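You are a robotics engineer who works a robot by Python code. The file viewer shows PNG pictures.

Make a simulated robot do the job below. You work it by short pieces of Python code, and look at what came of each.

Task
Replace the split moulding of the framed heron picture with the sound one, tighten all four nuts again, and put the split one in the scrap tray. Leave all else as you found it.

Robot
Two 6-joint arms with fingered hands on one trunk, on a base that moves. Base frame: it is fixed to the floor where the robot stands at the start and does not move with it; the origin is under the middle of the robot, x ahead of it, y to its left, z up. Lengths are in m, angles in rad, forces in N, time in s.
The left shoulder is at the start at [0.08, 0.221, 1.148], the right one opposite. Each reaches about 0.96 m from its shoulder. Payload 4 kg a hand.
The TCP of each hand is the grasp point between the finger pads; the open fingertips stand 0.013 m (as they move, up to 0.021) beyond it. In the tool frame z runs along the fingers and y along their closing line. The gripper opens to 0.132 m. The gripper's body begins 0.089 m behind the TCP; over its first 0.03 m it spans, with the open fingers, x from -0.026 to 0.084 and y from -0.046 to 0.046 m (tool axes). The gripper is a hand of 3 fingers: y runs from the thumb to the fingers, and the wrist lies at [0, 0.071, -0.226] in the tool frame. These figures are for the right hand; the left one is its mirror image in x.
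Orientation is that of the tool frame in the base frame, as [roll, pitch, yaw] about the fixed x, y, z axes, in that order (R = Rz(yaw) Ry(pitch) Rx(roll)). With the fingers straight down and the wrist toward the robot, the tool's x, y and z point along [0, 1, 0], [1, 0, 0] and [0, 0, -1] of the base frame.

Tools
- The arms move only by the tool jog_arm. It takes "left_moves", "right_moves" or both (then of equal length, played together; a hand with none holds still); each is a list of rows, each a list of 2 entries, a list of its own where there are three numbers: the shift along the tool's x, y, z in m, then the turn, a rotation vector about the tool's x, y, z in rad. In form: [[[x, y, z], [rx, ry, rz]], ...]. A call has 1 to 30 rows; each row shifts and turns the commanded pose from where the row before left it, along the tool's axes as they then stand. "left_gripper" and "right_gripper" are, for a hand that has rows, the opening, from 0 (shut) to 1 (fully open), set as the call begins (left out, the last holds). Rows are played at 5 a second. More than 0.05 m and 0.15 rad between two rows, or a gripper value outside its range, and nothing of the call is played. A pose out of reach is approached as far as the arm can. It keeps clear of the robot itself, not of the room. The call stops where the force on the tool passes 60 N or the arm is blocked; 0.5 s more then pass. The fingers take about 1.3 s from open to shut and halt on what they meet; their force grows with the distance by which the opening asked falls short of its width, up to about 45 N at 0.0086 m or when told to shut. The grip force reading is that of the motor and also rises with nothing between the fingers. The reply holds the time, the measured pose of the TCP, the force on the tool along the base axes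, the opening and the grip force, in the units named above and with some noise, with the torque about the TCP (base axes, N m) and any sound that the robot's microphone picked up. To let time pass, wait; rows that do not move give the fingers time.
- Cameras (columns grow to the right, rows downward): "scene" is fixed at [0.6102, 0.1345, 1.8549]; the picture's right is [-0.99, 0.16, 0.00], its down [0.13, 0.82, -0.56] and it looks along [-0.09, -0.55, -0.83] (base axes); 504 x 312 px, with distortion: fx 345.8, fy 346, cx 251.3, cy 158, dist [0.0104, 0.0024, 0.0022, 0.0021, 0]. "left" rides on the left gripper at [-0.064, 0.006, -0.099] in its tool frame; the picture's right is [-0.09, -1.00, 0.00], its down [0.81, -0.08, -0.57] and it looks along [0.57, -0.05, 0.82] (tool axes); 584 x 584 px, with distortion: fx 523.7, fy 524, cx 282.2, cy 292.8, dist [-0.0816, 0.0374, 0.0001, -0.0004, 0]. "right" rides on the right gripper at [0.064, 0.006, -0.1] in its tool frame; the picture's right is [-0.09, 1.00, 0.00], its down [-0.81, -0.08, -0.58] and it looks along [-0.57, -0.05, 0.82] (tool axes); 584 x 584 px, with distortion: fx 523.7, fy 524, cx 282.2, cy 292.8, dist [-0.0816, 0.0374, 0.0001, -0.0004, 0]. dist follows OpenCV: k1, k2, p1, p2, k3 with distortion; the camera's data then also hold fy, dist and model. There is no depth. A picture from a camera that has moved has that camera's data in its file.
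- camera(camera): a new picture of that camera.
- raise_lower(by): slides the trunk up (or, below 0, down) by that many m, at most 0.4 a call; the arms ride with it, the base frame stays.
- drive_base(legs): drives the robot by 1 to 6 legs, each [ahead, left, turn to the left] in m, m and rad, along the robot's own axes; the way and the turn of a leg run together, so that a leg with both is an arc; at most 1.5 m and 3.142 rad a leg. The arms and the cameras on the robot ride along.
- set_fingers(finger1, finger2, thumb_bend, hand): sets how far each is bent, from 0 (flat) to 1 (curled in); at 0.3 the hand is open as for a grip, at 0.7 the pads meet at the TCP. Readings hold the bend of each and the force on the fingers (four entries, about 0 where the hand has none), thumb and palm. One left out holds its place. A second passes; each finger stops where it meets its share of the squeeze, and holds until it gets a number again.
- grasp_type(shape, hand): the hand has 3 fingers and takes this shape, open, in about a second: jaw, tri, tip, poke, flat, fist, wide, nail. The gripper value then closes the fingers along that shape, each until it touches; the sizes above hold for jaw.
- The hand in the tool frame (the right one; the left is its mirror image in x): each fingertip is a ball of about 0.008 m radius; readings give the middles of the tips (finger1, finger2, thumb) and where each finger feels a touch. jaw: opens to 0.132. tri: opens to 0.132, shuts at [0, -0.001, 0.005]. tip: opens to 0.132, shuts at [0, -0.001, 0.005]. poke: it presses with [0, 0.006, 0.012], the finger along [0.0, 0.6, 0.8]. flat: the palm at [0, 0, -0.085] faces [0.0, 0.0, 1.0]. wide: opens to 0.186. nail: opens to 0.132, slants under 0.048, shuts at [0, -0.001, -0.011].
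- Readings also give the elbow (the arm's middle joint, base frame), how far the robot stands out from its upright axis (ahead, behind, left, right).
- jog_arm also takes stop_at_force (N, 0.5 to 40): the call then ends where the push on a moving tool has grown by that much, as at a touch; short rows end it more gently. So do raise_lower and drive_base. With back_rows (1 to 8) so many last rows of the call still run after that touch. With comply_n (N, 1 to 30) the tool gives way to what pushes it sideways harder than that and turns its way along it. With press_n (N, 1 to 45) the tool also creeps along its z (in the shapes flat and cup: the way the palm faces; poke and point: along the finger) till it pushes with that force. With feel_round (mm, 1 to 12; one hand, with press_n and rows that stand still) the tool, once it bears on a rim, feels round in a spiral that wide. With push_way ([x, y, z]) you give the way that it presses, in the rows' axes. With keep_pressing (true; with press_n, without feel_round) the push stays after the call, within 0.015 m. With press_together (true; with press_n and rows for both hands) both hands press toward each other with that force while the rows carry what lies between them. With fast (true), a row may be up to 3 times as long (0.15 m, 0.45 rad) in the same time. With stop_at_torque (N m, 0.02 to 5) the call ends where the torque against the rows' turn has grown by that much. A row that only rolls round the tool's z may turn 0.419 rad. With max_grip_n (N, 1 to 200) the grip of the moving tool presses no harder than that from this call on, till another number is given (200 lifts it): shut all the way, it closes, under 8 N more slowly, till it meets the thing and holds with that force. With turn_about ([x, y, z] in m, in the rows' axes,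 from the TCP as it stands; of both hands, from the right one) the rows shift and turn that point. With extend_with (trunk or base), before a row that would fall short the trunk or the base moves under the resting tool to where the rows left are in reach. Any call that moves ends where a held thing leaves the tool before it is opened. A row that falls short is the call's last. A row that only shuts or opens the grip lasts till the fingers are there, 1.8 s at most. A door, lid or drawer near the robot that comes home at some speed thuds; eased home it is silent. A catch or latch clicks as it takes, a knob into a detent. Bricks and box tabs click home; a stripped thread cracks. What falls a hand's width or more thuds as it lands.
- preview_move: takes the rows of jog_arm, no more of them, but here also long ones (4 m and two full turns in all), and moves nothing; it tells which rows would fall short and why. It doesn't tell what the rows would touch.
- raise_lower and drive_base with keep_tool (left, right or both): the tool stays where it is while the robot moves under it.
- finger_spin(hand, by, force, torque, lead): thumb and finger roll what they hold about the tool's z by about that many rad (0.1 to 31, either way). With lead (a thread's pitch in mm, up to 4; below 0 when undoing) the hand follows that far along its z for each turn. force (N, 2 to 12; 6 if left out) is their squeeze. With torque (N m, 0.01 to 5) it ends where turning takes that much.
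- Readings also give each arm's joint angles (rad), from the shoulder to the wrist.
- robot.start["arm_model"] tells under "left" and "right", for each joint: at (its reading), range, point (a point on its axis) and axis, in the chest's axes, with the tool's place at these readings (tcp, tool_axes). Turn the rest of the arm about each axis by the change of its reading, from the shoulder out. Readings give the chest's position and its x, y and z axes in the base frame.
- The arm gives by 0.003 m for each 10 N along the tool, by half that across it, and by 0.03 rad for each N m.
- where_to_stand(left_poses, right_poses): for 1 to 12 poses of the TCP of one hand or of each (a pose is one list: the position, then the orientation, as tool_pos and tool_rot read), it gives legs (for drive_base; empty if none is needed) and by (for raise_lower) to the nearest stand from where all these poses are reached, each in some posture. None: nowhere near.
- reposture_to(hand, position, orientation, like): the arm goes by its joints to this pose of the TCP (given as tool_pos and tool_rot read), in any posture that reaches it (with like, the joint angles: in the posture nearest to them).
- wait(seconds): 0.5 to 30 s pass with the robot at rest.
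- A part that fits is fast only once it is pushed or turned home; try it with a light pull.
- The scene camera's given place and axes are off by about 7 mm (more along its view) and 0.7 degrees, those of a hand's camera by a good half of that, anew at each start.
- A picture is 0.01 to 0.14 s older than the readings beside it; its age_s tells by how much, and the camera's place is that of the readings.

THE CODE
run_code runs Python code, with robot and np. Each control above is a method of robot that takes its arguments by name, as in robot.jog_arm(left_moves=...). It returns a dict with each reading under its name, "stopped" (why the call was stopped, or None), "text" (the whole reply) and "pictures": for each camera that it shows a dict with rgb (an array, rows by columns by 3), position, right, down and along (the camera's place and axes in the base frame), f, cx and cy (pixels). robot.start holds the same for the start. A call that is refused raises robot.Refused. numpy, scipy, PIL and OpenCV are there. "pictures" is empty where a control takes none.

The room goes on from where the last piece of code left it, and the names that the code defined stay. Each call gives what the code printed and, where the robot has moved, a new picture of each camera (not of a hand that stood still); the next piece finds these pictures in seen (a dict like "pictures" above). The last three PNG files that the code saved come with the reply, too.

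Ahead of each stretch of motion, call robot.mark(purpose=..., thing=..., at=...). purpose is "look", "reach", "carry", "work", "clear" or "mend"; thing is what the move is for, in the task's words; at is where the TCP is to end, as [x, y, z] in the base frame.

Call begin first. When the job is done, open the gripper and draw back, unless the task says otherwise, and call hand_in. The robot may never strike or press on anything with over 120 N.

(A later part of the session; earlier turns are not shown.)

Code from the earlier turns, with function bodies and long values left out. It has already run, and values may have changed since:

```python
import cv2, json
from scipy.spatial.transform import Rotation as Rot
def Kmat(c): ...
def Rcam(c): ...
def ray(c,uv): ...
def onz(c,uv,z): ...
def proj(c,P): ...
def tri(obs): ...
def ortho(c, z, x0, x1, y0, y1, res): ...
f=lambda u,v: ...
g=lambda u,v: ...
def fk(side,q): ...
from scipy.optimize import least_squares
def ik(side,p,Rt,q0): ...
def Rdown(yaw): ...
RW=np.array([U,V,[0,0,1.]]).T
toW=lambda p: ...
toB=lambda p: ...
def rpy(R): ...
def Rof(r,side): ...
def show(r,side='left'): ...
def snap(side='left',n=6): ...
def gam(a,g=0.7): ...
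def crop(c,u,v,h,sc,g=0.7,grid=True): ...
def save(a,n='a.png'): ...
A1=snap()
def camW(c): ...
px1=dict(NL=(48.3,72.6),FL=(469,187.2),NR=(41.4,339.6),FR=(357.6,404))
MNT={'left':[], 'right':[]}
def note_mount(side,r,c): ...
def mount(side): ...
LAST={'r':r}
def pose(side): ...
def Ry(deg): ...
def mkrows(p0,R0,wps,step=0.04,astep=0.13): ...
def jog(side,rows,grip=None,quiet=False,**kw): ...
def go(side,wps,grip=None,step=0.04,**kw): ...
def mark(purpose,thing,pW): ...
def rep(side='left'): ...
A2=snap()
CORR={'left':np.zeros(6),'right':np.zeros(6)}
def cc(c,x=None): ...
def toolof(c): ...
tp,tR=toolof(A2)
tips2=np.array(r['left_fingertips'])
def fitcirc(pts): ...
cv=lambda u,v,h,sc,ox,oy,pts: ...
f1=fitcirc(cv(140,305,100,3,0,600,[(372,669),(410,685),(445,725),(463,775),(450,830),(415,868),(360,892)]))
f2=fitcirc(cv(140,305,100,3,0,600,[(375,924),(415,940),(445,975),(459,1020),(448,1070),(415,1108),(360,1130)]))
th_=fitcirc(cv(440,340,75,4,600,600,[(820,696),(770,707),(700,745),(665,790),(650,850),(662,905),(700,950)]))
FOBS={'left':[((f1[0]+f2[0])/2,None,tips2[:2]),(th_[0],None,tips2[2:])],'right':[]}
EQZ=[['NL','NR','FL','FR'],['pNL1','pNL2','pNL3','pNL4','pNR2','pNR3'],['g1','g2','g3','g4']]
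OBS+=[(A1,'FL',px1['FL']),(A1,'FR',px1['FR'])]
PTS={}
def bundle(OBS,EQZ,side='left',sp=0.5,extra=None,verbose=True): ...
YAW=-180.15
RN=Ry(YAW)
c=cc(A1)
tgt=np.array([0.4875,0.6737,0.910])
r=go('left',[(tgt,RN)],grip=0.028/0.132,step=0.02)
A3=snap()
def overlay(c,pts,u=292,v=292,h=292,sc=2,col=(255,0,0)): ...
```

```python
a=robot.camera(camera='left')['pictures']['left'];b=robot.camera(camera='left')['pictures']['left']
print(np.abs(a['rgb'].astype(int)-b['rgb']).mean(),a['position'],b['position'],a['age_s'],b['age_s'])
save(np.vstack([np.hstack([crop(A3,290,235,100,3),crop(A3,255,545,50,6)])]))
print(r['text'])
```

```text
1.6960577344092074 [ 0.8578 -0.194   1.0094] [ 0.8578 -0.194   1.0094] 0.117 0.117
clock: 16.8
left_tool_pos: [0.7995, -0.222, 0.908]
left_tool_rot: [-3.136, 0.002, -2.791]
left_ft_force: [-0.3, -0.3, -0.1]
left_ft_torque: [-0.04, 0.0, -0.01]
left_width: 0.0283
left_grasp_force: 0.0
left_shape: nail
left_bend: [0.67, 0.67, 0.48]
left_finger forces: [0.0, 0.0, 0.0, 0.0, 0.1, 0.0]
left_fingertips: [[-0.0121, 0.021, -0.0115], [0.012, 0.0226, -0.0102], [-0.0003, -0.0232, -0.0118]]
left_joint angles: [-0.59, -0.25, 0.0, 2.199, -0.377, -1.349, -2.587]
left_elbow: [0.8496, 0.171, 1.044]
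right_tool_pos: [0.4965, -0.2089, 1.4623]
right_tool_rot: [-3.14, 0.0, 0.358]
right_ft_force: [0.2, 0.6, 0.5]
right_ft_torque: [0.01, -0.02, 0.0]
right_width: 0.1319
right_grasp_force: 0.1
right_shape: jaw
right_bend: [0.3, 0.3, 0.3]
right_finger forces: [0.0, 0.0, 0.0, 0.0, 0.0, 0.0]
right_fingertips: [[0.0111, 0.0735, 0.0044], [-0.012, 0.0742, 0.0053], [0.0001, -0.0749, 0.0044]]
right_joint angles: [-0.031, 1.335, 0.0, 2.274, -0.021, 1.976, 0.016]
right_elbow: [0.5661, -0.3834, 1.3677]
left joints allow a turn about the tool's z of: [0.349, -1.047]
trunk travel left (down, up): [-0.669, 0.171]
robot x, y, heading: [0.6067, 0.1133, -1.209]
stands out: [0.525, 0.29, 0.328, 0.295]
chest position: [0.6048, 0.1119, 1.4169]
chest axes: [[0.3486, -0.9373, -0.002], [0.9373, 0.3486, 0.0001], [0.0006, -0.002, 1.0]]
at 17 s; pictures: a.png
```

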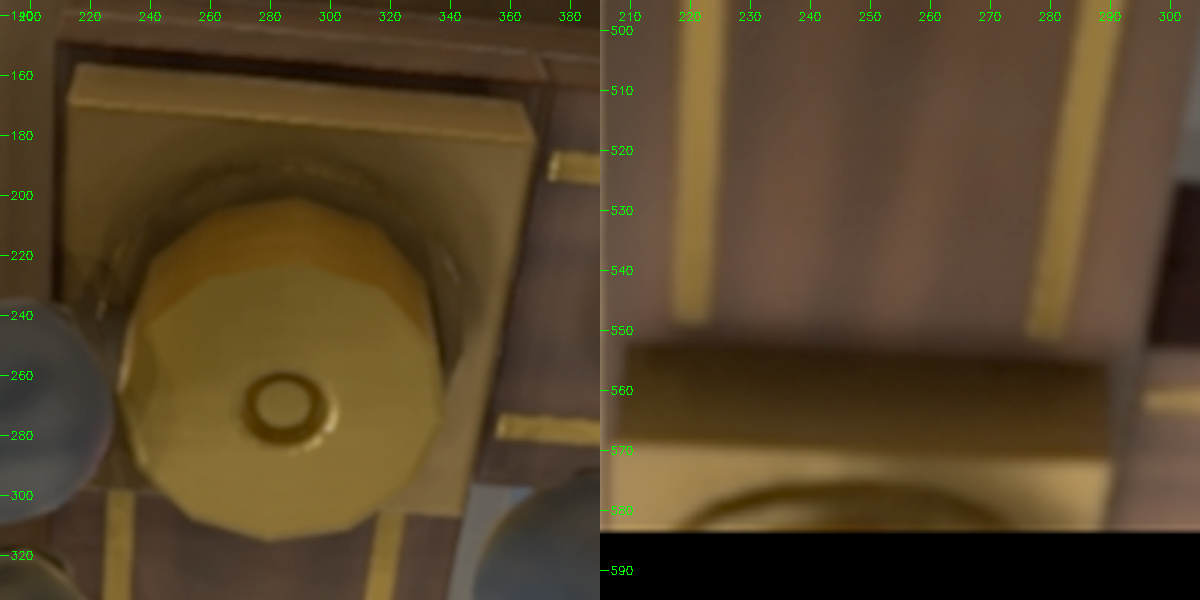

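```python
OBS+=[(A3,'NL',(284.4,270.2)),(A3,'pNL1',(212.5,169.3)),(A3,'pNL2',(368.3,182.3)),(A3,'pNL3',(343.3,306.7)),(A3,'g1',(373,190.3)),(A3,'g2',(355.5,276.8)),(A3,'pNR2',(290.3,572)),(A3,'g3',(295.7,561.5))]
def bundle(OBS,EQZ,side='left',sp=0.5,extra=None,verbose=True,st=6e-4,sr=1.5e-3):
    names=list(dict.fromkeys(o[1] for o in OBS));P0=[]
    for n in names:
        ob=[(c,uv) for c,m,uv in OBS if m==n]
        P0.append(PTS[n] if n in PTS else (tri(ob)[0] if len(ob)>1 else onz(ob[0][0],ob[0][1],0.9)))
    views=list({id(o[0]):o[0] for o in OBS}.values());vi={id(c):i for i,c in enumerate(views)};nv=len(views)
    t,Rm=mount(side);ct=dict(views[0]);ct['position']=t;ct['right'],ct['down'],ct['along']=Rm.T
    def res(x,parts=False):
        P=dict(zip(names,x[6+6*nv:].reshape(-1,3)));o=[]
        cs=[cc(c,x[:6]+x[6+6*i:12+6*i]) for i,c in enumerate(views)]
        for c,n,uv in OBS:o.append((proj(cs[vi[id(c)]],P[n])[0]-uv)/sp)
        if parts: return o
        for uv,_,tp_ in FOBS[side]:o.append((proj(cc(ct,x[:6]),tp_).mean(0)-uv)/3.0)
        for gp in EQZ:
            z=np.array([P[n][2] for n in gp if n in P]);o.append((z-z.mean())/0.0002)
        o+= [x[:3]/0.003,x[3:6]/0.005]
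        o.append((x[6:6+6*nv].reshape(-1,6)/np.array([st]*3+[sr]*3)).ravel())
        if extra:o.append(np.array(extra(P)))
        return np.concatenate(o)
    sol=least_squares(res,np.r_[CORR[side],np.zeros(6*nv),np.ravel(P0)],x_scale=1e-3)
    CORR[side]=sol.x[:6];PTS.update(dict(zip(names,sol.x[6+6*nv:].reshape(-1,3))))
    for i,c in enumerate(views): c['dx']=sol.x[6+6*i:12+6*i]
    sd=np.sqrt(np.diag(np.linalg.pinv(sol.jac.T@sol.jac)))
    if verbose:
        e=np.array(res(sol.x,True))*sp
        print('corr',sol.x[:6],'sd',sd[:6],'rms px',np.sqrt((e**2).mean()).round(2),'max',np.abs(e).max().round(2))
        print('views',sol.x[6:6+6*nv].reshape(-1,6)*1000)
        print('fingers',[(proj(cc(ct),tp_).mean(0)-uv).round(1) for uv,_,tp_ in FOBS[side]])
bundle(OBS,EQZ,st=1e-3,sr=5e-3)
bundle(OBS,EQZ)
for k,v in PTS.items():print(k,v)
def intool(c,P):
    # world point -> tool frame, using the view's fitted pose
    d=cc(c,CORR[c['side']]+c.get('dx',np.zeros(6)));X=Rcam(d).T@(np.array(P)-d['position'])
    t,Rm=mount(c['side']);x=CORR[c['side']];return t+Rm@x[:3]+Rm@Rot.from_rotvec(x[3:]).as_matrix()@X
print(intool(A3,PTS['NL']))
```

```text
corr [ 0.0005 -0.003   0.0028  0.0034 -0.0011 -0.0005] sd [0.0007 0.0006 0.0015 0.0035 0.0045 0.0044] rms px 0.25 max 1.1
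views [[-0.3608  0.1755 -0.1169  2.741  -0.4075  0.0502]
 [ 0.653  -0.4179 -0.3098 -0.974   1.2453  0.3596]
 [-0.3128  0.1942  0.3854  0.7914 -2.1656 -1.6748]]
fingers [array([ 1.4, -1.2]), array([-1.3,  0.7])]
corr [ 0.0005 -0.003   0.0027  0.0042 -0.0012  0.0003] sd [0.0006 0.0005 0.0015 0.0025 0.0037 0.0039] rms px 0.26 max 1.19
views [[-0.2666 -0.013  -0.1042  0.774  -0.3324 -0.133 ]
 [ 0.7621 -0.1727 -0.3962 -0.698   0.7785  0.3506]
 [-0.4901  0.1503  0.4664  0.2423 -0.5593 -0.2539]]
fingers [array([ 1.5, -1.1]), array([-1.5,  0.7])]
NL [0.4861 0.6746 0.9053]
NR [0.4854 0.4954 0.9053]
hole [0.7127 0.3585 0.8482]
pNL1 [0.4683 0.6919 0.8926]
pNL2 [0.5041 0.692  0.8926]
pNL3 [0.5037 0.6566 0.8928]
pNL4 [0.468  0.6565 0.8927]
pNR2 [0.5036 0.5138 0.8927]
pNR3 [0.5034 0.478  0.8927]
g1 [0.5072 0.687  0.8849]
g2 [0.5071 0.6612 0.8849]
g3 [0.5067 0.5077 0.8849]
g4 [0.5067 0.4817 0.8849]
FL [0.716  0.6738 0.9053]
FR [0.715  0.4942 0.9053]
[-0.0015  0.0006  0.0037]
at 17 s; pictures: none, as the robot has not moved
```

```python
Z3=[[0,0,0],[0,0,0]]
def sh(x=0,y=0,z=0,rz=0): return [[float(x),float(y),float(z)],[0,0,float(rz)]]
r=jog('left',[sh(-0.0012,-0.0014,0.007),sh(z=0.006),sh(z=0.003)])
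r=jog('left',[Z3]*3,press_n=2.5);print(r['left_finger forces'],r['left_fingertips']);rep()
A4=snap();save(crop(A4,290,290,150,4))
```

```text
left t 18.0 W [0.4862 0.6741 0.8987] yaw -179.98 z [ 0.0036  0.001  -1.    ] F [-4.3  0.6 12.3] w 0.0291 g 0.1 stop None
    ["left joints allow a turn about the tool's z of: [0.349, -1.047]"]
left t 18.8 W [0.4878 0.6738 0.9004] yaw -179.98 z [ 0.0036  0.001  -1.    ] F [-2.  1.  9.] w 0.0278 g 0.0 stop None
    ["left joints allow a turn about the tool's z of: [0.349, -1.047]"]
[8.5, 0.0, 0.1, 0.0, 0.0, 0.1] [[-0.0115, 0.0218, -0.0103], [0.012, 0.0226, -0.0102], [-0.0003, -0.0232, -0.0118]]
  pose [0.4889 0.6731 0.8994] yaw 179.84 z [ 0.0031  0.0023 -1.    ]
at 19 s; pictures: scene, left, a.png
```

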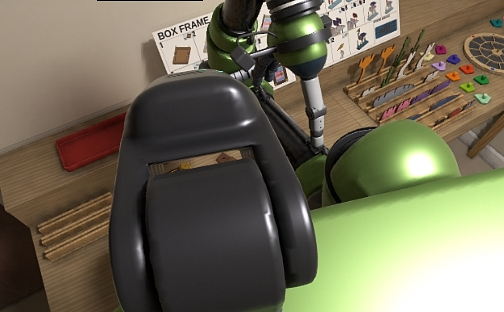

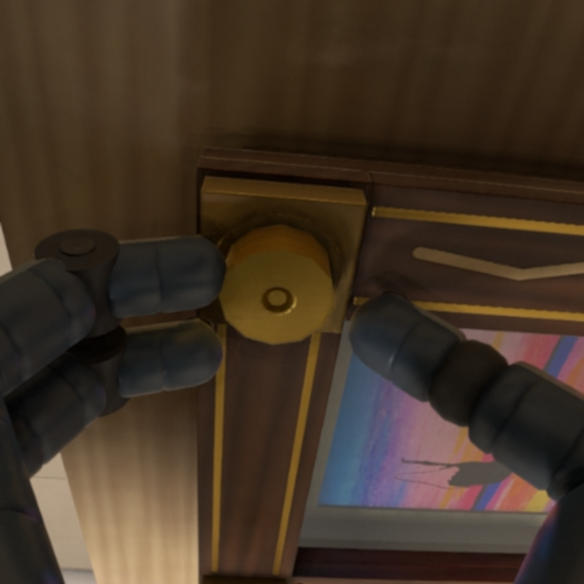

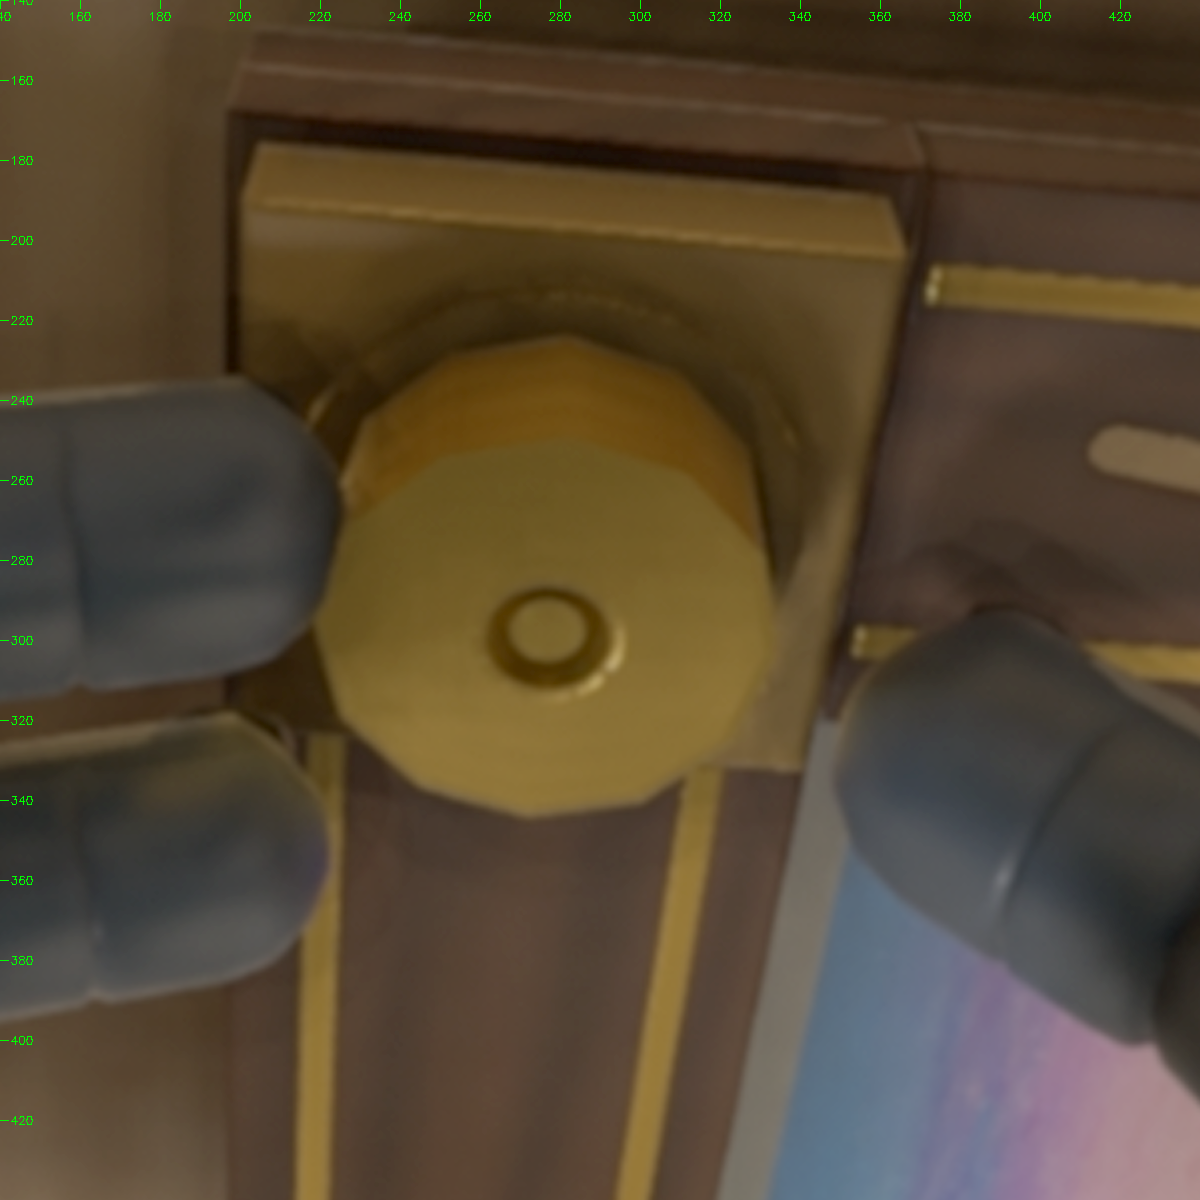

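```python
OBS+=[(A4,'NL',(277.2,299.3)),(A4,'pNL1',(201,191)),(A4,'pNL2',(366.5,205)),(A4,'pNL3',(340.3,332.7)),(A4,'g1',(371.7,211)),(A4,'g2',(353,300.2))]
bundle(OBS,EQZ)
for k in('NL','pNL1','pNL2','pNL3','pNL4'):print(k,PTS[k],intool(A4,PTS[k]))
print(r['text'])
save(crop(A4,220,300,75,8,g=0.5))
```

```text
corr [ 0.0004 -0.0031  0.0027  0.0032 -0.0007  0.    ] sd [0.0006 0.0005 0.0015 0.0025 0.0036 0.0038] rms px 0.26 max 1.22
views [[-0.2782  0.0604 -0.0838  0.5577 -0.2182 -0.2173]
 [ 0.9256  0.0469 -0.1793 -0.8818  0.7625  0.4896]
 [-0.2876  0.4774  0.7309  0.2325 -0.6507 -0.1114]
 [-0.3673 -0.6219 -0.5011  0.3191  0.0333 -0.2213]]
fingers [array([ 1.6, -1.1]), array([-1.5,  0.7])]
NL [0.4863 0.6743 0.9057] [-0.0004  0.0021 -0.0062]
pNL1 [0.4686 0.6916 0.8927] [-0.0177  0.0199  0.0067]
pNL2 [0.5042 0.6916 0.8928] [-0.0178 -0.0157  0.0068]
pNL3 [0.5039 0.6563 0.893 ] [ 0.0176 -0.0155  0.0065]
pNL4 [0.4683 0.6562 0.8928] [0.0178 0.0201 0.0065]
clock: 18.8
left_tool_pos: [0.8012, -0.2237, 0.9004]
left_tool_rot: [-3.138, 0.001, -2.787]
left_ft_force: [0.3, 2.2, 9.0]
left_mean force: [-0.24, 2.89, 9.57]
left_ft_torque: [0.14, -0.06, 0.02]
left_width: 0.0278
left_grasp_force: 0.0
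left_shape: nail
left_bend: [0.67, 0.66, 0.48]
left_finger forces: [8.5, 0.0, 0.1, 0.0, 0.0, 0.1]
left_fingertips: [[-0.0115, 0.0218, -0.0103], [0.012, 0.0226, -0.0102], [-0.0003, -0.0232, -0.0118]]
left_touch: [[-0.0103, 0.0178, -0.0034], -, -]
left_joint angles: [-0.583, -0.25, 0.0, 2.173, -0.374, -1.325, -2.585]
left_elbow: [0.8499, 0.1714, 1.0437]
right_tool_pos: [0.497, -0.2079, 1.4628]
right_tool_rot: [-3.14, 0.0, 0.358]
right_ft_force: [0.3, 0.0, -0.5]
right_mean force: [-0.12, 0.0, -0.02]
right_ft_torque: [0.02, 0.03, -0.03]
right_width: 0.1319
right_grasp_force: 0.1
right_shape: jaw
right_bend: [0.3, 0.3, 0.3]
right_finger forces: [0.0, 0.1, 0.0, 0.0, 0.0, 0.0]
right_fingertips: [[0.0111, 0.0735, 0.0044], [-0.012, 0.0742, 0.0053], [0.0001, -0.0749, 0.0044]]
right_joint angles: [-0.031, 1.333, 0.0, 2.272, -0.021, 1.979, 0.016]
right_elbow: [0.5629, -0.3859, 1.3642]
left joints allow a turn about the tool's z of: [0.349, -1.047]
trunk travel left (down, up): [-0.669, 0.171]
robot x, y, heading: [0.6067, 0.1133, -1.209]
stands out: [0.524, 0.29, 0.327, 0.295]
chest position: [0.6042, 0.1129, 1.4161]
chest axes: [[0.3485, -0.9373, -0.0013], [0.9373, 0.3485, 0.0001], [0.0003, -0.0013, 1.0]]
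at 19 s; pictures: a.png
```

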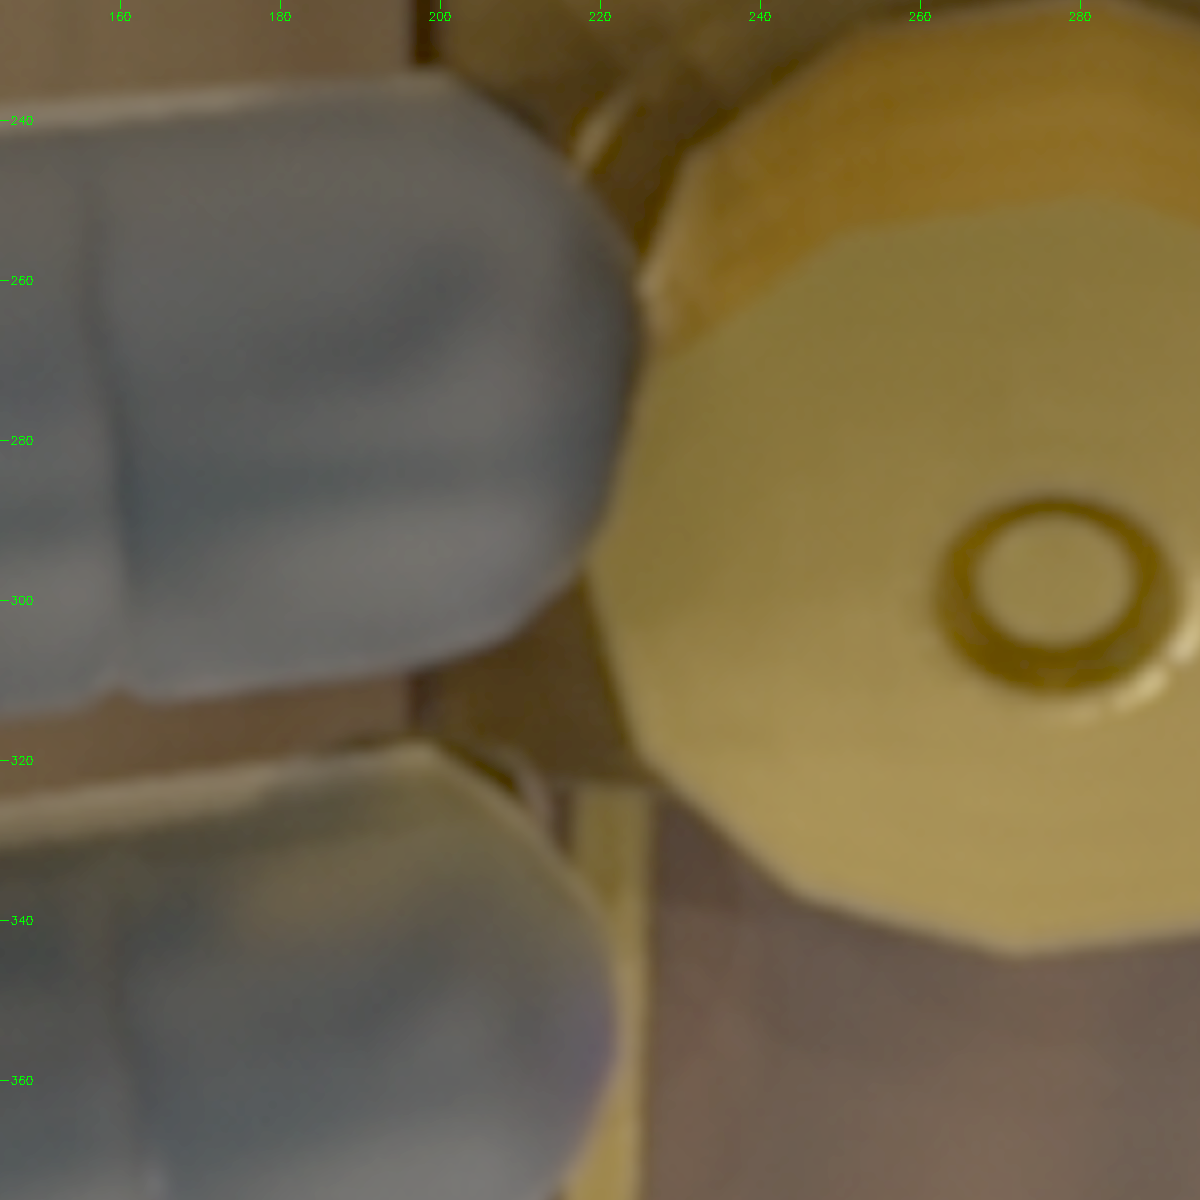

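```python
def toolcam(c,x):
    t,Rm=mount(c['side']);ct=dict(c);ct['position']=t;ct['right'],ct['down'],ct['along']=Rm.T;return cc(ct,x)
def balls(c,tips,x,rad=0.008,col=(255,0,0),o=None,sc=2):
    ct=toolcam(c,x)
    if o is None:o=crop(c,292,292,292,sc,g=0.55,grid=False)
    for p in np.array(tips):
        d=p-ct['position'];D=np.linalg.norm(d);d/=D;a=np.cross(d,[0,1,0]);a/=np.linalg.norm(a);b=np.cross(d,a)
        th=np.linspace(0,2*np.pi,60);rr=rad*np.sqrt(1-(rad/D)**2)
        uv=proj(ct,p-d*rad*rad/D+rr*(np.outer(np.cos(th),a)+np.outer(np.sin(th),b)))
        cv2.polylines(o,[np.round(uv*sc).astype(np.int32)],True,col,1)
    return o
tj=[[-0.012,0.074,0.005],[0.012,0.074,0.005],[0,-0.075,0.004]];t4=[[-0.012,0.0222,-0.0108],[0.012,0.0222,-0.0108],[0,-0.0228,-0.0115]]
xa=CORR['left'].copy();xb=xa.copy();xb[2]=-0.010
outs=[]
for c,t in((A1,tj),(A2,tips2),(A4,t4)):
    o=balls(c,t,xa);o=balls(c,t,xb,col=(0,255,0),o=o);outs.append(o[360:840])
save(np.vstack(outs))
```

```text
at 19 s; pictures: a.png
```

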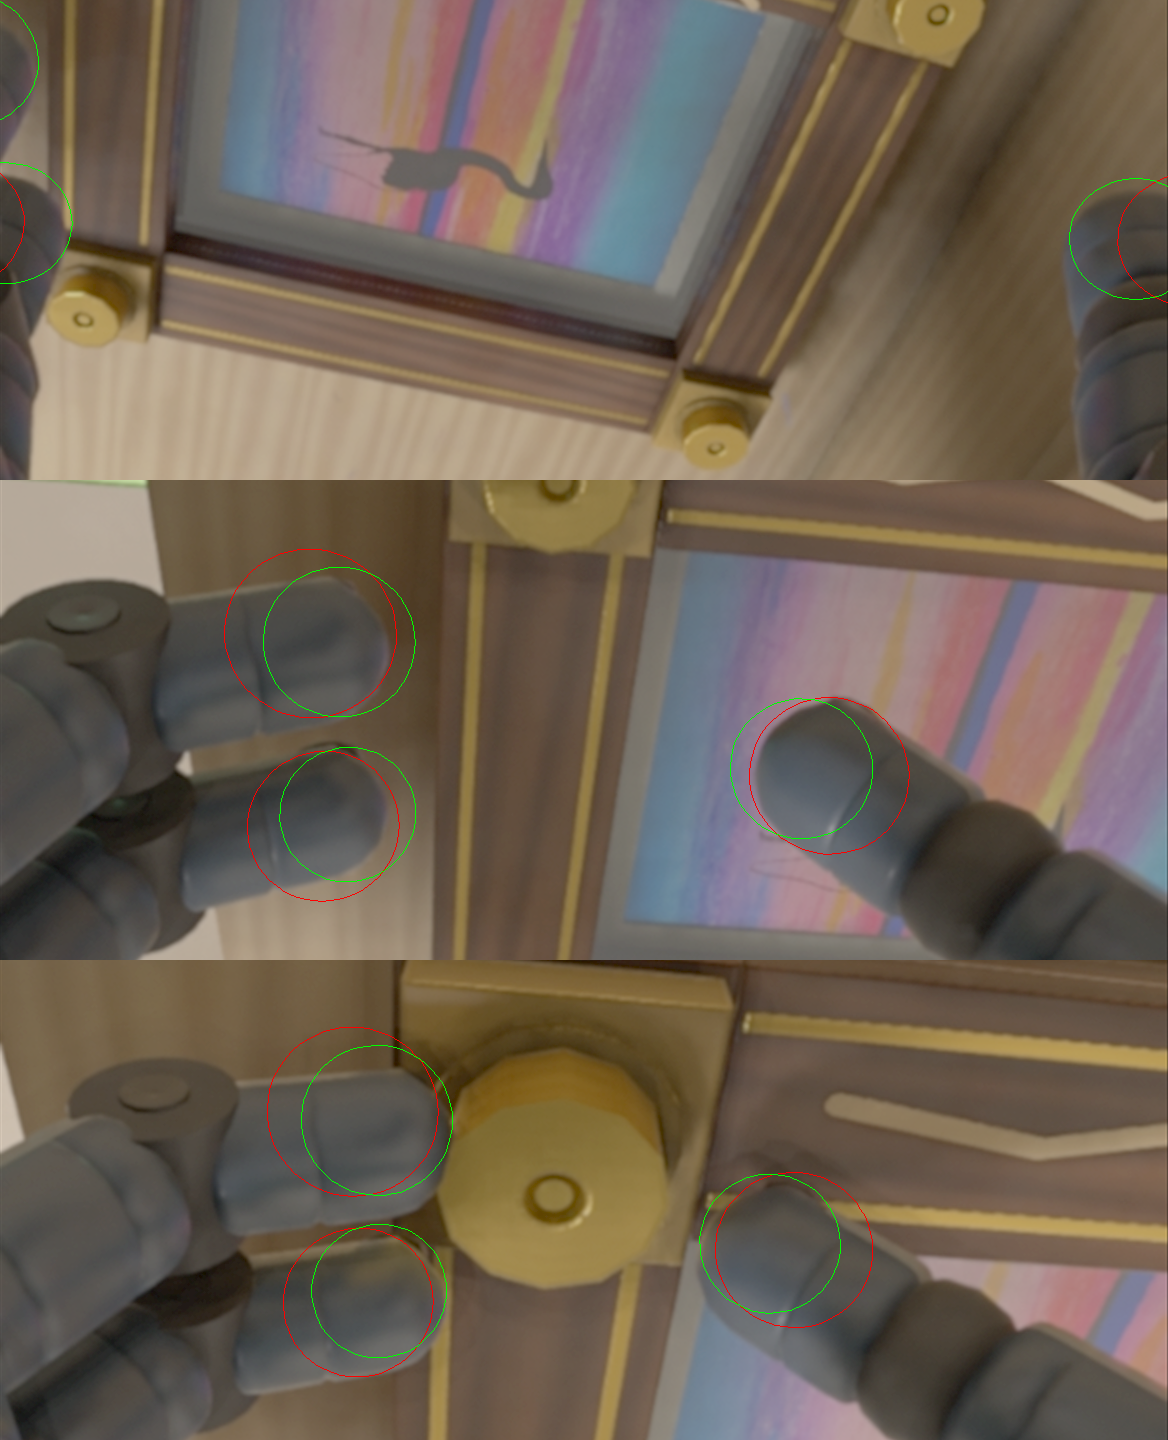

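```python
f1=fitcirc(cv(290,290,150,4,0,0,[(245,377),(300,420),(343,500),(335,570),(315,620),(265,665),(200,680)]))
f2=fitcirc(cv(290,290,150,4,0,0,[(235,712),(290,755),(325,815),(330,865),(305,925),(260,970),(200,990)]))
th_=fitcirc(cv(290,290,150,4,0,0,[(995,612),(930,635),(870,685),(836,760),(850,835),(900,890)]))
print(f1,f2,th_)
FOBS['left']=[(f1[0],None,[t4[0]]),(f2[0],None,[t4[1]]),(th_[0],None,[t4[2]])]
def bundle(OBS,EQZ,side='left',sp=0.5,extra=None,verbose=True,st=7e-4,sr=1.5e-3,touch=()):
    names=list(dict.fromkeys(o[1] for o in OBS));P0=[]
    for n in names:
        ob=[(c,uv) for c,m,uv in OBS if m==n]
        P0.append(PTS[n] if n in PTS else (tri(ob)[0] if len(ob)>1 else onz(ob[0][0],ob[0][1],0.9)))
    views=list({id(o[0]):o[0] for o in OBS}.values());vi={id(c):i for i,c in enumerate(views)};nv=len(views)
    def res(x,parts=False):
        P=dict(zip(names,x[6+6*nv:].reshape(-1,3)));o=[]
        cs=[cc(c,x[:6]+x[6+6*i:12+6*i]) for i,c in enumerate(views)]
        for c,n,uv in OBS:o.append((proj(cs[vi[id(c)]],P[n])[0]-uv)/sp)
        if parts: return o
        ct=toolcam(views[0],x[:6])
        for uv,_,tp_ in FOBS[side]:o.append((proj(ct,tp_).mean(0)-uv)/3.0)
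        for c,n,ax,val,sd in touch:
            d=cs[vi[id(c)]];X=ct['position']+Rcam(ct)@(Rcam(d).T@(P[n]-d['position']));o.append([(X[ax]-val)/sd])
        for gp in EQZ:
            z=np.array([P[n][2] for n in gp if n in P]);o.append((z-z.mean())/0.0002)
        o+= [x[:3]/0.006,x[3:6]/0.006]
        o.append((x[6:6+6*nv].reshape(-1,6)/np.array([st]*3+[sr]*3)).ravel())
        if extra:o.append(np.array(extra(P)))
        return np.concatenate(o)
    sol=least_squares(res,np.r_[CORR[side],np.zeros(6*nv),np.ravel(P0)],x_scale=1e-3)
    CORR[side]=sol.x[:6];PTS.update(dict(zip(names,sol.x[6+6*nv:].reshape(-1,3))))
    for i,c in enumerate(views): c['dx']=sol.x[6+6*i:12+6*i]
    sd=np.sqrt(np.diag(np.linalg.pinv(sol.jac.T@sol.jac)))
    if verbose:
        e=np.array(res(sol.x,True))*sp
        print('corr',sol.x[:6],'sd',sd[:6],'rms px',np.sqrt((e**2).mean()).round(2),'max',np.abs(e).max().round(2))
        print('views',(sol.x[6:6+6*nv].reshape(-1,6)*1000).round(1))
        print('fingers',[(proj(toolcam(views[0],CORR[side]),tp_).mean(0)-uv).round(1) for uv,_,tp_ in FOBS[side]])
def dims(P):
    n=np.linalg.norm
    return [(n(P['NL']-P['FL'])-0.230)/3e-4,(n(P['NR']-P['FR'])-0.230)/3e-4,(n(P['NL']-P['NR'])-0.180)/3e-4,(n(P['FL']-P['FR'])-0.180)/3e-4]
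bundle(OBS,EQZ)
for k in('NL','pNL1','pNL3'):print(k,PTS[k],intool(A4,PTS[k]))
TOUCH=[(A4,'pNL1',2,-0.0031,0.0006)]
bundle(OBS,EQZ,touch=TOUCH,extra=dims)
for k in PTS:print(k,PTS[k],intool(A4,PTS[k]))
```

```text
(array([186.6937, 271.3758]), np.float64(39.34685972543199)) (array([186.4586, 351.9918]), np.float64(35.710421784626725)) (array([388.5442, 332.7638]), np.float64(38.701505564082545))
corr [ 0.     -0.0052 -0.0064  0.0028  0.0014  0.0006] sd [0.0006 0.0005 0.0019 0.0027 0.0042 0.0044] rms px 0.26 max 1.22
views [[-0.  -0.1 -0.   0.7  0.2  0.1]
 [ 0.8  0.  -0.1 -0.8  0.4  0.3]
 [-0.3  0.6  0.7  0.2 -0.6 -0.1]
 [-0.4 -0.5 -0.6  0.2  0.1 -0.2]]
fingers [array([-0.6, -2.3]), array([0.9, 3.6]), array([-0.3, -1.3])]
NL [0.4855 0.6814 0.9124] [-0.0076  0.0029 -0.0128]
pNL1 [0.4678 0.6986 0.8995] [-0.0247  0.0206  0.0001]
pNL3 [0.503  0.6634 0.8997] [ 0.0104 -0.0146 -0.0001]
corr [ 0.0004 -0.0054 -0.0097  0.0011  0.0001  0.0015] sd [0.0006 0.0005 0.0009 0.0022 0.0037 0.0042] rms px 0.27 max 1.3
views [[ 0.5  0.1 -0.4  0.4  0.6 -0.1]
 [ 0.6  0.  -0.1 -0.9  0.2  0.4]
 [-0.5  0.6  0.9  0.3 -0.8  0. ]
 [-0.6 -0.6 -0.3  0.1  0.1 -0.2]]
fingers [array([ 1.2, -1.4]), array([2.7, 2. ]), array([-4.1, -2.4])]
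NL [0.4854 0.6831 0.9147] [-0.0094  0.0028 -0.0153]
NR [0.4845 0.5032 0.9145] [ 0.1704  0.0032 -0.0156]
hole [0.7124 0.3656 0.8578] [ 0.3076 -0.2248  0.0414]
pNL1 [0.4677 0.7004 0.902 ] [-0.0267  0.0206 -0.0026]
pNL2 [0.5032 0.7004 0.902 ] [-0.0267 -0.0149 -0.0025]
pNL3 [0.5029 0.665  0.9021] [ 0.0086 -0.0147 -0.0028]
pNL4 [0.4673 0.665  0.902 ] [ 0.0087  0.0209 -0.0028]
pNR2 [0.5028 0.5221 0.9021] [ 0.1516 -0.0149 -0.003 ]
pNR3 [0.5026 0.4861 0.9021] [ 0.1876 -0.0148 -0.0031]
g1 [0.5064 0.6953 0.8942] [-0.0217 -0.0181  0.0053]
g2 [0.5063 0.6696 0.8941] [ 0.0041 -0.0181  0.0053]
g3 [0.5059 0.5158 0.8942] [ 0.1579 -0.018   0.0049]
g4 [0.5059 0.4896 0.8941] [ 0.184  -0.0181  0.0048]
FL [0.7153 0.682  0.9146] [-0.0089 -0.2271 -0.0145]
FR [0.7145 0.5019 0.9146] [ 0.1711 -0.2268 -0.015 ]
at 19 s; pictures: none, as the robot has not moved
```

```python
TOUCH=[(A4,'pNL1',2,-0.002,0.0007)]
bundle(OBS,EQZ,touch=TOUCH,extra=dims);print(intool(A4,PTS['NL']))
r=jog('left',[sh(z=-0.0038),sh(-0.0045,0.0002),sh(-0.0043,0.0002),Z3,Z3]);print(r['left_finger forces'],r['left_mean force']);rep()
A5=snap();save(crop(A5,290,320,120,4))
```

```text
corr [ 0.0004 -0.0053 -0.0086  0.0013 -0.0001  0.0011] sd [0.0006 0.0005 0.001  0.0022 0.0037 0.0042] rms px 0.26 max 1.29
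views [[ 0.4  0.1 -0.4  0.4  0.6 -0.1]
 [ 0.7  0.  -0.1 -0.8  0.2  0.4]
 [-0.5  0.6  0.9  0.3 -0.8  0. ]
 [-0.6 -0.6 -0.3  0.1  0.  -0.2]]
fingers [array([ 0.6, -1.8]), array([2.2, 2.5]), array([-2.9, -2.1])]
[-0.0087  0.0028 -0.0143]
left t 19.9 W [0.4866 0.6828 0.9027] yaw 179.84 z [ 0.0056  0.001  -1.    ] F [-0.  -0.1 -0.3] w 0.0278 g 0.1 stop None
    ["left joints allow a turn about the tool's z of: [0.175, -1.047]"]
[0.1, 0.0, 0.0, 0.0, 0.0, 0.0] [-0.28, 0.25, -0.08]
  pose [0.4897 0.683  0.9006] yaw 179.84 z [ 0.0043  0.0011 -1.    ]
at 20 s; pictures: scene, left, a.png
```

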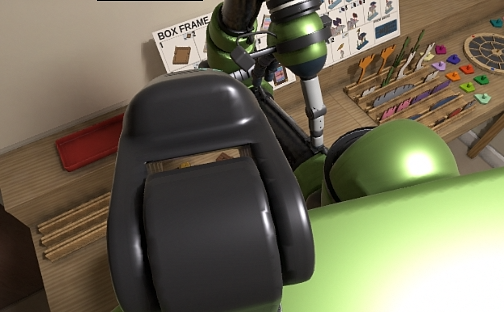

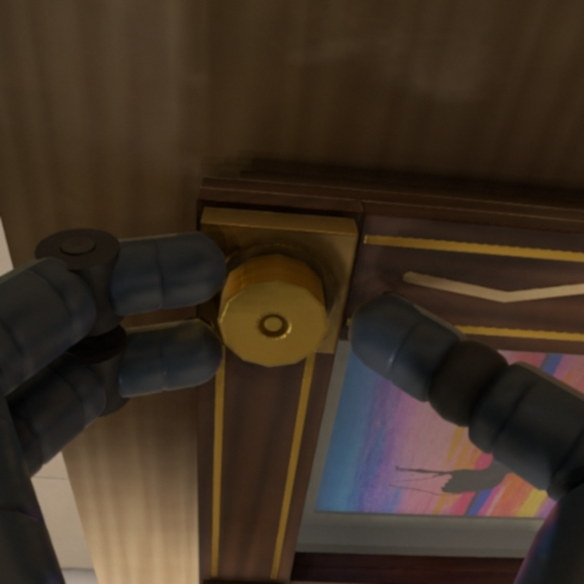

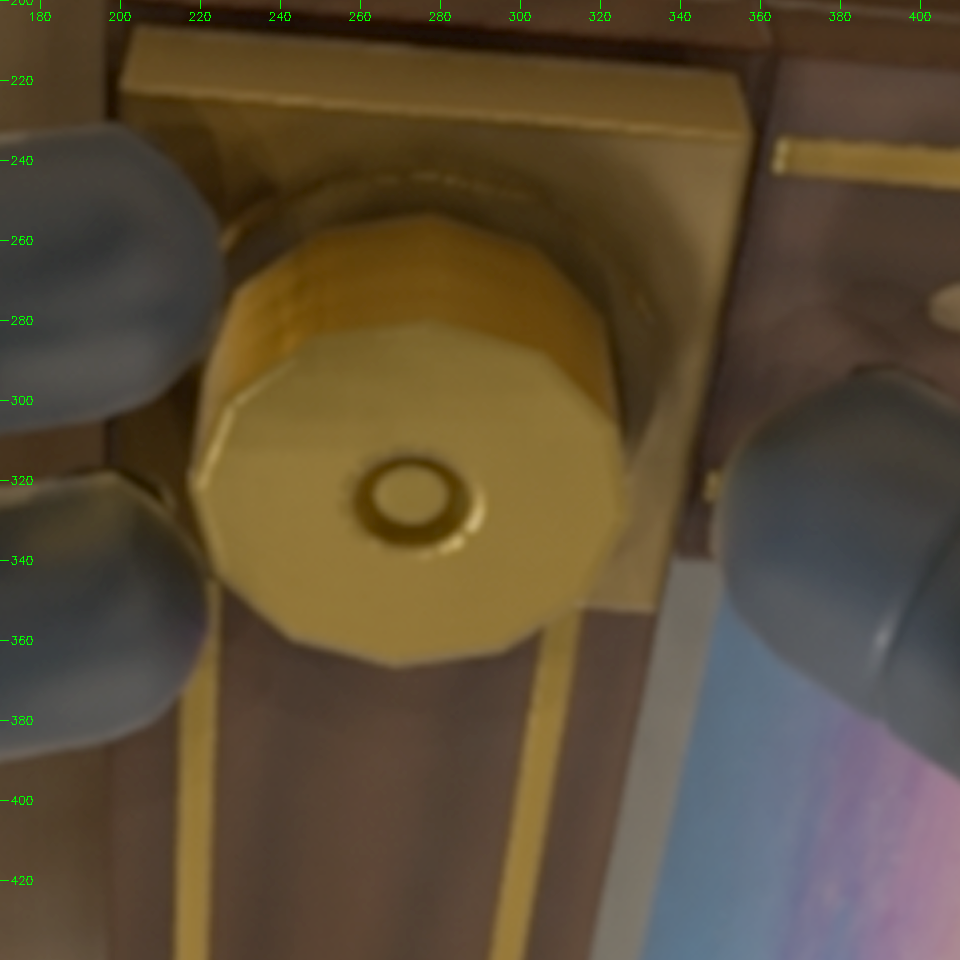

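```python
OBS+=[(A5,'NL',(273.2,325.2)),(A5,'pNL1',(200.3,222.3)),(A5,'pNL2',(358,235)),(A5,'pNL3',(333.5,353)),(A5,'g1',(363.3,238.7))]
bundle(OBS,EQZ,touch=TOUCH,extra=dims);print(intool(A5,PTS['NL']),intool(A5,PTS['pNL1']))
def spin(by,lead=None,side='left',**kw):
    a=dict(hand=side,by=by,**kw)
    if lead is not None:a['lead']=lead
    r=robot.finger_spin(**a);LAST['r']=r;show(r,side)
    print('   ',[l for l in r['text'].split('\n') if not l.startswith(('left_','right_','clock','trunk travel','robot x','stands out','chest','left joints'))],r[side+'_finger forces'],r.get(side+'_touch'),r[side+'_fingertips'],r[side+'_ft_torque'])
    return r
mark('work','near left nut',[0.4877,0.683,0.903])
r=spin(-6.28,-1.0,force=8)
A6=snap();save(np.hstack([crop(A5,280,310,120,3),crop(A6,280,310,120,3)]))
```

```text
corr [ 0.0003 -0.0053 -0.0086  0.0015  0.0001  0.0022] sd [0.0006 0.0005 0.001  0.0022 0.0036 0.0042] rms px 0.26 max 1.34
views [[ 0.6  0.  -0.4  0.4  0.7 -0. ]
 [ 0.9 -0.1 -0.2 -0.7  0.3  0.5]
 [-0.2  0.3  0.9  0.4 -0.7  0.1]
 [-0.3 -0.8 -0.4  0.2  0.1 -0.1]
 [-1.   0.7  0.1 -0.3 -0.2 -0.3]]
fingers [array([ 0.6, -1.7]), array([2.2, 2.5]), array([-2.9, -2.3])]
[-0.0003  0.0031 -0.0128] [-0.0176  0.0209  0.    ]
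left t 65.1 W [0.4837 0.6826 0.9111] yaw -171.22 z [ 0.0089  0.0054 -0.9999] F [ 5.4  0.7 -1.2] w 0.0049 g 8.2 stop the grip shut on nothing
    ['fingers rolled: -2.793', 'strokes: 5', 'stopped: the grip shut on nothing'] [0.0, 0.1, 0.1, 0.0, 5.2, 0.0] [None, None, [0.0011, -0.013, -0.0032]] [[-0.0122, 0.0035, -0.0132], [0.0119, 0.0039, -0.0125], [0.0002, -0.015, -0.0139]] [0.06, 0.02, 0.0]
at 65 s; pictures: scene, left, a.png
```

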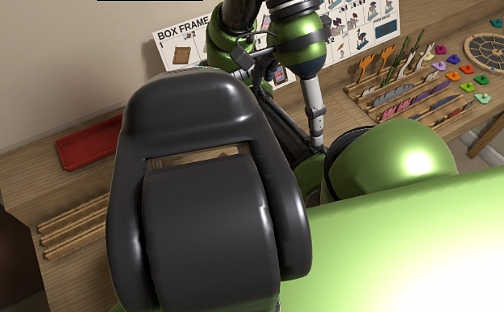

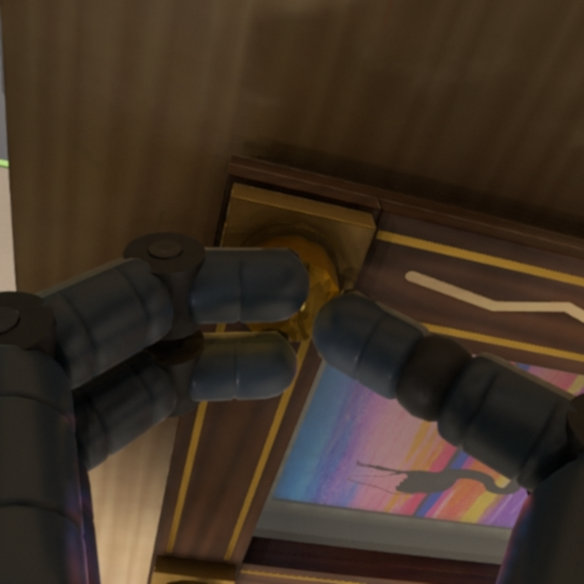

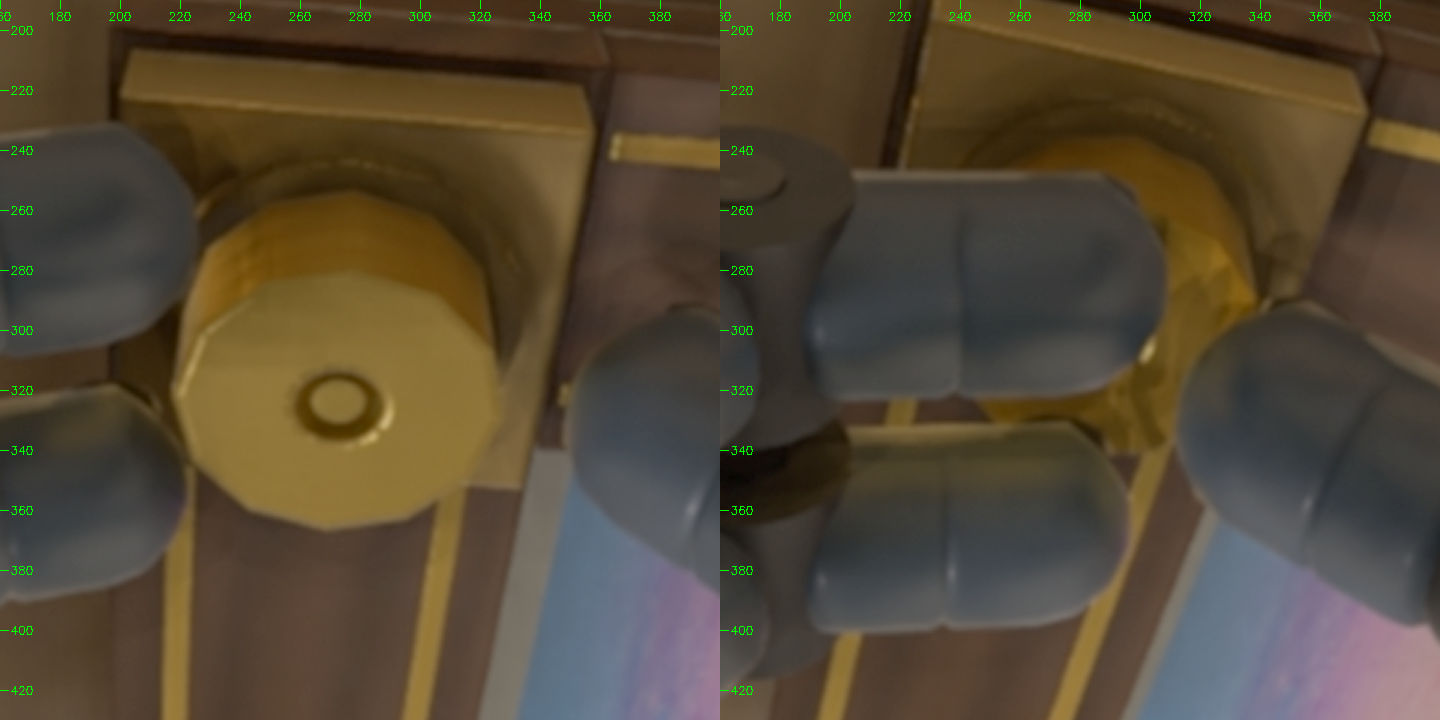

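```python
CHW=toW([0.6042,0.1122,1.4165]);CHR=RW.T@np.array([[0.3485,-0.9373,-0.002],[0.9373,0.3485,0.0001],[0.0006,-0.002,1.0]]).T
print(CHW,CHR)
def wristq(side,pW,RWt,ch):
    # analytic reach test for the plain (unflipped) wrist
    p=CHR.T@(pW-ch);R=CHR.T@RWt
    sy=0.2208 if side=='left' else -0.2209
    w=p+R@np.array([0,0.0707,-0.2255]);ax=R@np.array([0,-0.643,0.766])
    d=w-np.array([0.076,sy,0.0004]);q1=np.arctan2(d[1],d[0]);rr=np.hypot(d[0],d[1]);D=np.hypot(rr,d[2])
    a,b=0.3767,0.3443
    if D>a+b-0.003:return None
    el=np.pi-np.arccos((a*a+b*b-D*D)/(2*a*b));pit=np.arctan2(d[2],rr)+np.arccos((b*b+D*D-a*a)/(2*b*D))
    fa=np.array([np.cos(pit)*np.cos(q1),np.cos(pit)*np.sin(q1),np.sin(pit)])
    q6=np.arccos(fa@ax);rel=(np.arctan2(R[1,1],R[0,1])-q1+np.pi)%(2*np.pi)-np.pi
    return q1,el,q6,rel,np.pi/2+pit-el
print(wristq('left',np.array([0.4878,0.6738,0.9]),RN,CHW))
def yrange(side,pW,ch):
    ok=[]
    for y in np.arange(-250,251,5):
        o=wristq(side,pW,Ry(y),ch)
        if o and o[2]<1.96 and abs(np.radians(y)-o[0])<2.9 and o[1]<2.5 and o[1]>0.3:ok.append(y)
    seg=[];
    for y in ok:
        if seg and y-seg[-1][1]==5:seg[-1][1]=int(y)
        else:seg.append([int(y),int(y)])
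    return seg
for du in(0,0.04):
  for dz in(0,0.05,0.1,0.135,0.17):
    print(du,dz,{k:yrange('left',np.r_[PTS[k][:2],0.915],CHW+[du,0,dz]) for k in('NL','FL','NR','FR')})
print({k:yrange('right',np.r_[PTS[k][:2],0.915],CHW+[0,0,0.05]) for k in('NL','FL','NR','FR')})
```

```text
[0.1044 0.6056 1.4165] [[ 1.     -0.0017  0.0021]
 [ 0.0017  1.     -0.0001]
 [-0.002   0.0001  1.    ]]
(np.float64(-0.5723733904227314), np.float64(1.9505063255433144), np.float64(1.2189160299435922), np.float64(-2.573508779072732), np.float64(-0.13818167803398884))
0 0 {'NL': [[-190, -115], [65, 140]], 'FL': [[-180, -80], [50, 150]], 'NR': [[-215, -130], [35, 120]], 'FR': [[-195, -100], [40, 135]]}
0 0.05 {'NL': [[-190, -105], [55, 140]], 'FL': [[-180, -55], [20, 150]], 'NR': [[-215, -115], [25, 120]], 'FR': [[-195, -120], [60, 135]]}
0 0.1 {'NL': [[-190, -90], [40, 140]], 'FL': [[-180, -65], [35, 150]], 'NR': [[-215, -100], [10, 120]], 'FR': [[-195, -145], [80, 135]]}
0 0.135 {'NL': [[-190, -80], [30, 140]], 'FL': [[-180, -90], [60, 150]], 'NR': [[-215, -85], [-10, 120]], 'FR': [[-195, -165], [100, 135]]}
0 0.17 {'NL': [[-190, -65], [15, 140]], 'FL': [[-180, -110], [80, 150]], 'NR': [[-215, 120]], 'FR': []}
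0.04 0 {'NL': [[-195, -120], [60, 140]], 'FL': [[-180, -90], [55, 150]], 'NR': [[-215, -135], [35, 115]], 'FR': [[-200, -75], [10, 130]]}
0.04 0.05 {'NL': [[-195, -110], [50, 140]], 'FL': [[-180, -75], [40, 150]], 'NR': [[-215, -125], [20, 115]], 'FR': [[-200, -90], [25, 130]]}
0.04 0.1 {'NL': [[-195, -95], [40, 140]], 'FL': [[-180, -35], [0, 150]], 'NR': [[-215, -110], [10, 115]], 'FR': [[-200, -120], [50, 130]]}
0.04 0.135 {'NL': [[-195, -85], [30, 140]], 'FL': [[-180, -40], [10, 150]], 'NR': [[-215, -95], [-5, 115]], 'FR': [[-200, -135], [70, 130]]}
0.04 0.17 {'NL': [[-195, -70], [15, 140]], 'FL': [[-180, -80], [45, 150]], 'NR': [[-215, 115]], 'FR': [[-200, -160], [95, 130]]}
{'NL': [[-120, -30], [115, 210]], 'FL': [[-135, -50], [105, 195]], 'NR': [[-145, -60], [100, 190]], 'FR': [[-155, -35], [60, 180]]}
at 65 s; pictures: none, as the robot has not moved
```

```python
mark('mend','near left nut',[0.4877,0.683,0.942])
p0,R0=pose('left')
r=jog('left',[Z3]+mkrows(p0,R0,[([0.4877,0.683,0.942],RN)],0.015),grip=0.3)
r=robot.raise_lower(by=0.16,keep_tool='left');show(r);print(r['chest position'],r['trunk travel left (down, up)'])
r=robot.grasp_type(shape='tip',hand='left');show(r);print(r['left_fingertips']);rep()
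A7=snap();save(overlay(A7,list(PTS.values())));save(crop(A7,280,230,100,5),'b.png')
```

```text
left t 67.6 W [0.4836 0.6832 0.943 ] yaw 179.85 z [ 0.0016 -0.003  -1.    ] F [ 0.3 -0.5  0.1] w 0.04 g 0.0 stop None
    ["left joints allow a turn about the tool's z of: [0.175, -0.873]"]
left t 70.6 W [0.484  0.682  0.9432] yaw 179.84 z [ 0.0036 -0.001  -1.    ] F [-0.6 -0.5  0.2] w 0.04 g 0.1 stop None
[0.6037, 0.1111, 1.5759] [-0.829, 0.011]
left t 71.5 W [0.4839 0.6821 0.9436] yaw 179.84 z [ 0.0036 -0.001  -1.    ] F [0.2 0.2 0.6] w 0.1287 g 0.1 stop None
[[-0.0115, 0.0733, 0.005], [0.0124, 0.0728, 0.0048], [0.0, -0.0727, 0.0033]]
  pose [0.4848 0.6822 0.9429] yaw 179.84 z [ 0.0036 -0.0009 -1.    ]
at 71 s; pictures: scene, right, left, a.png, b.png
```

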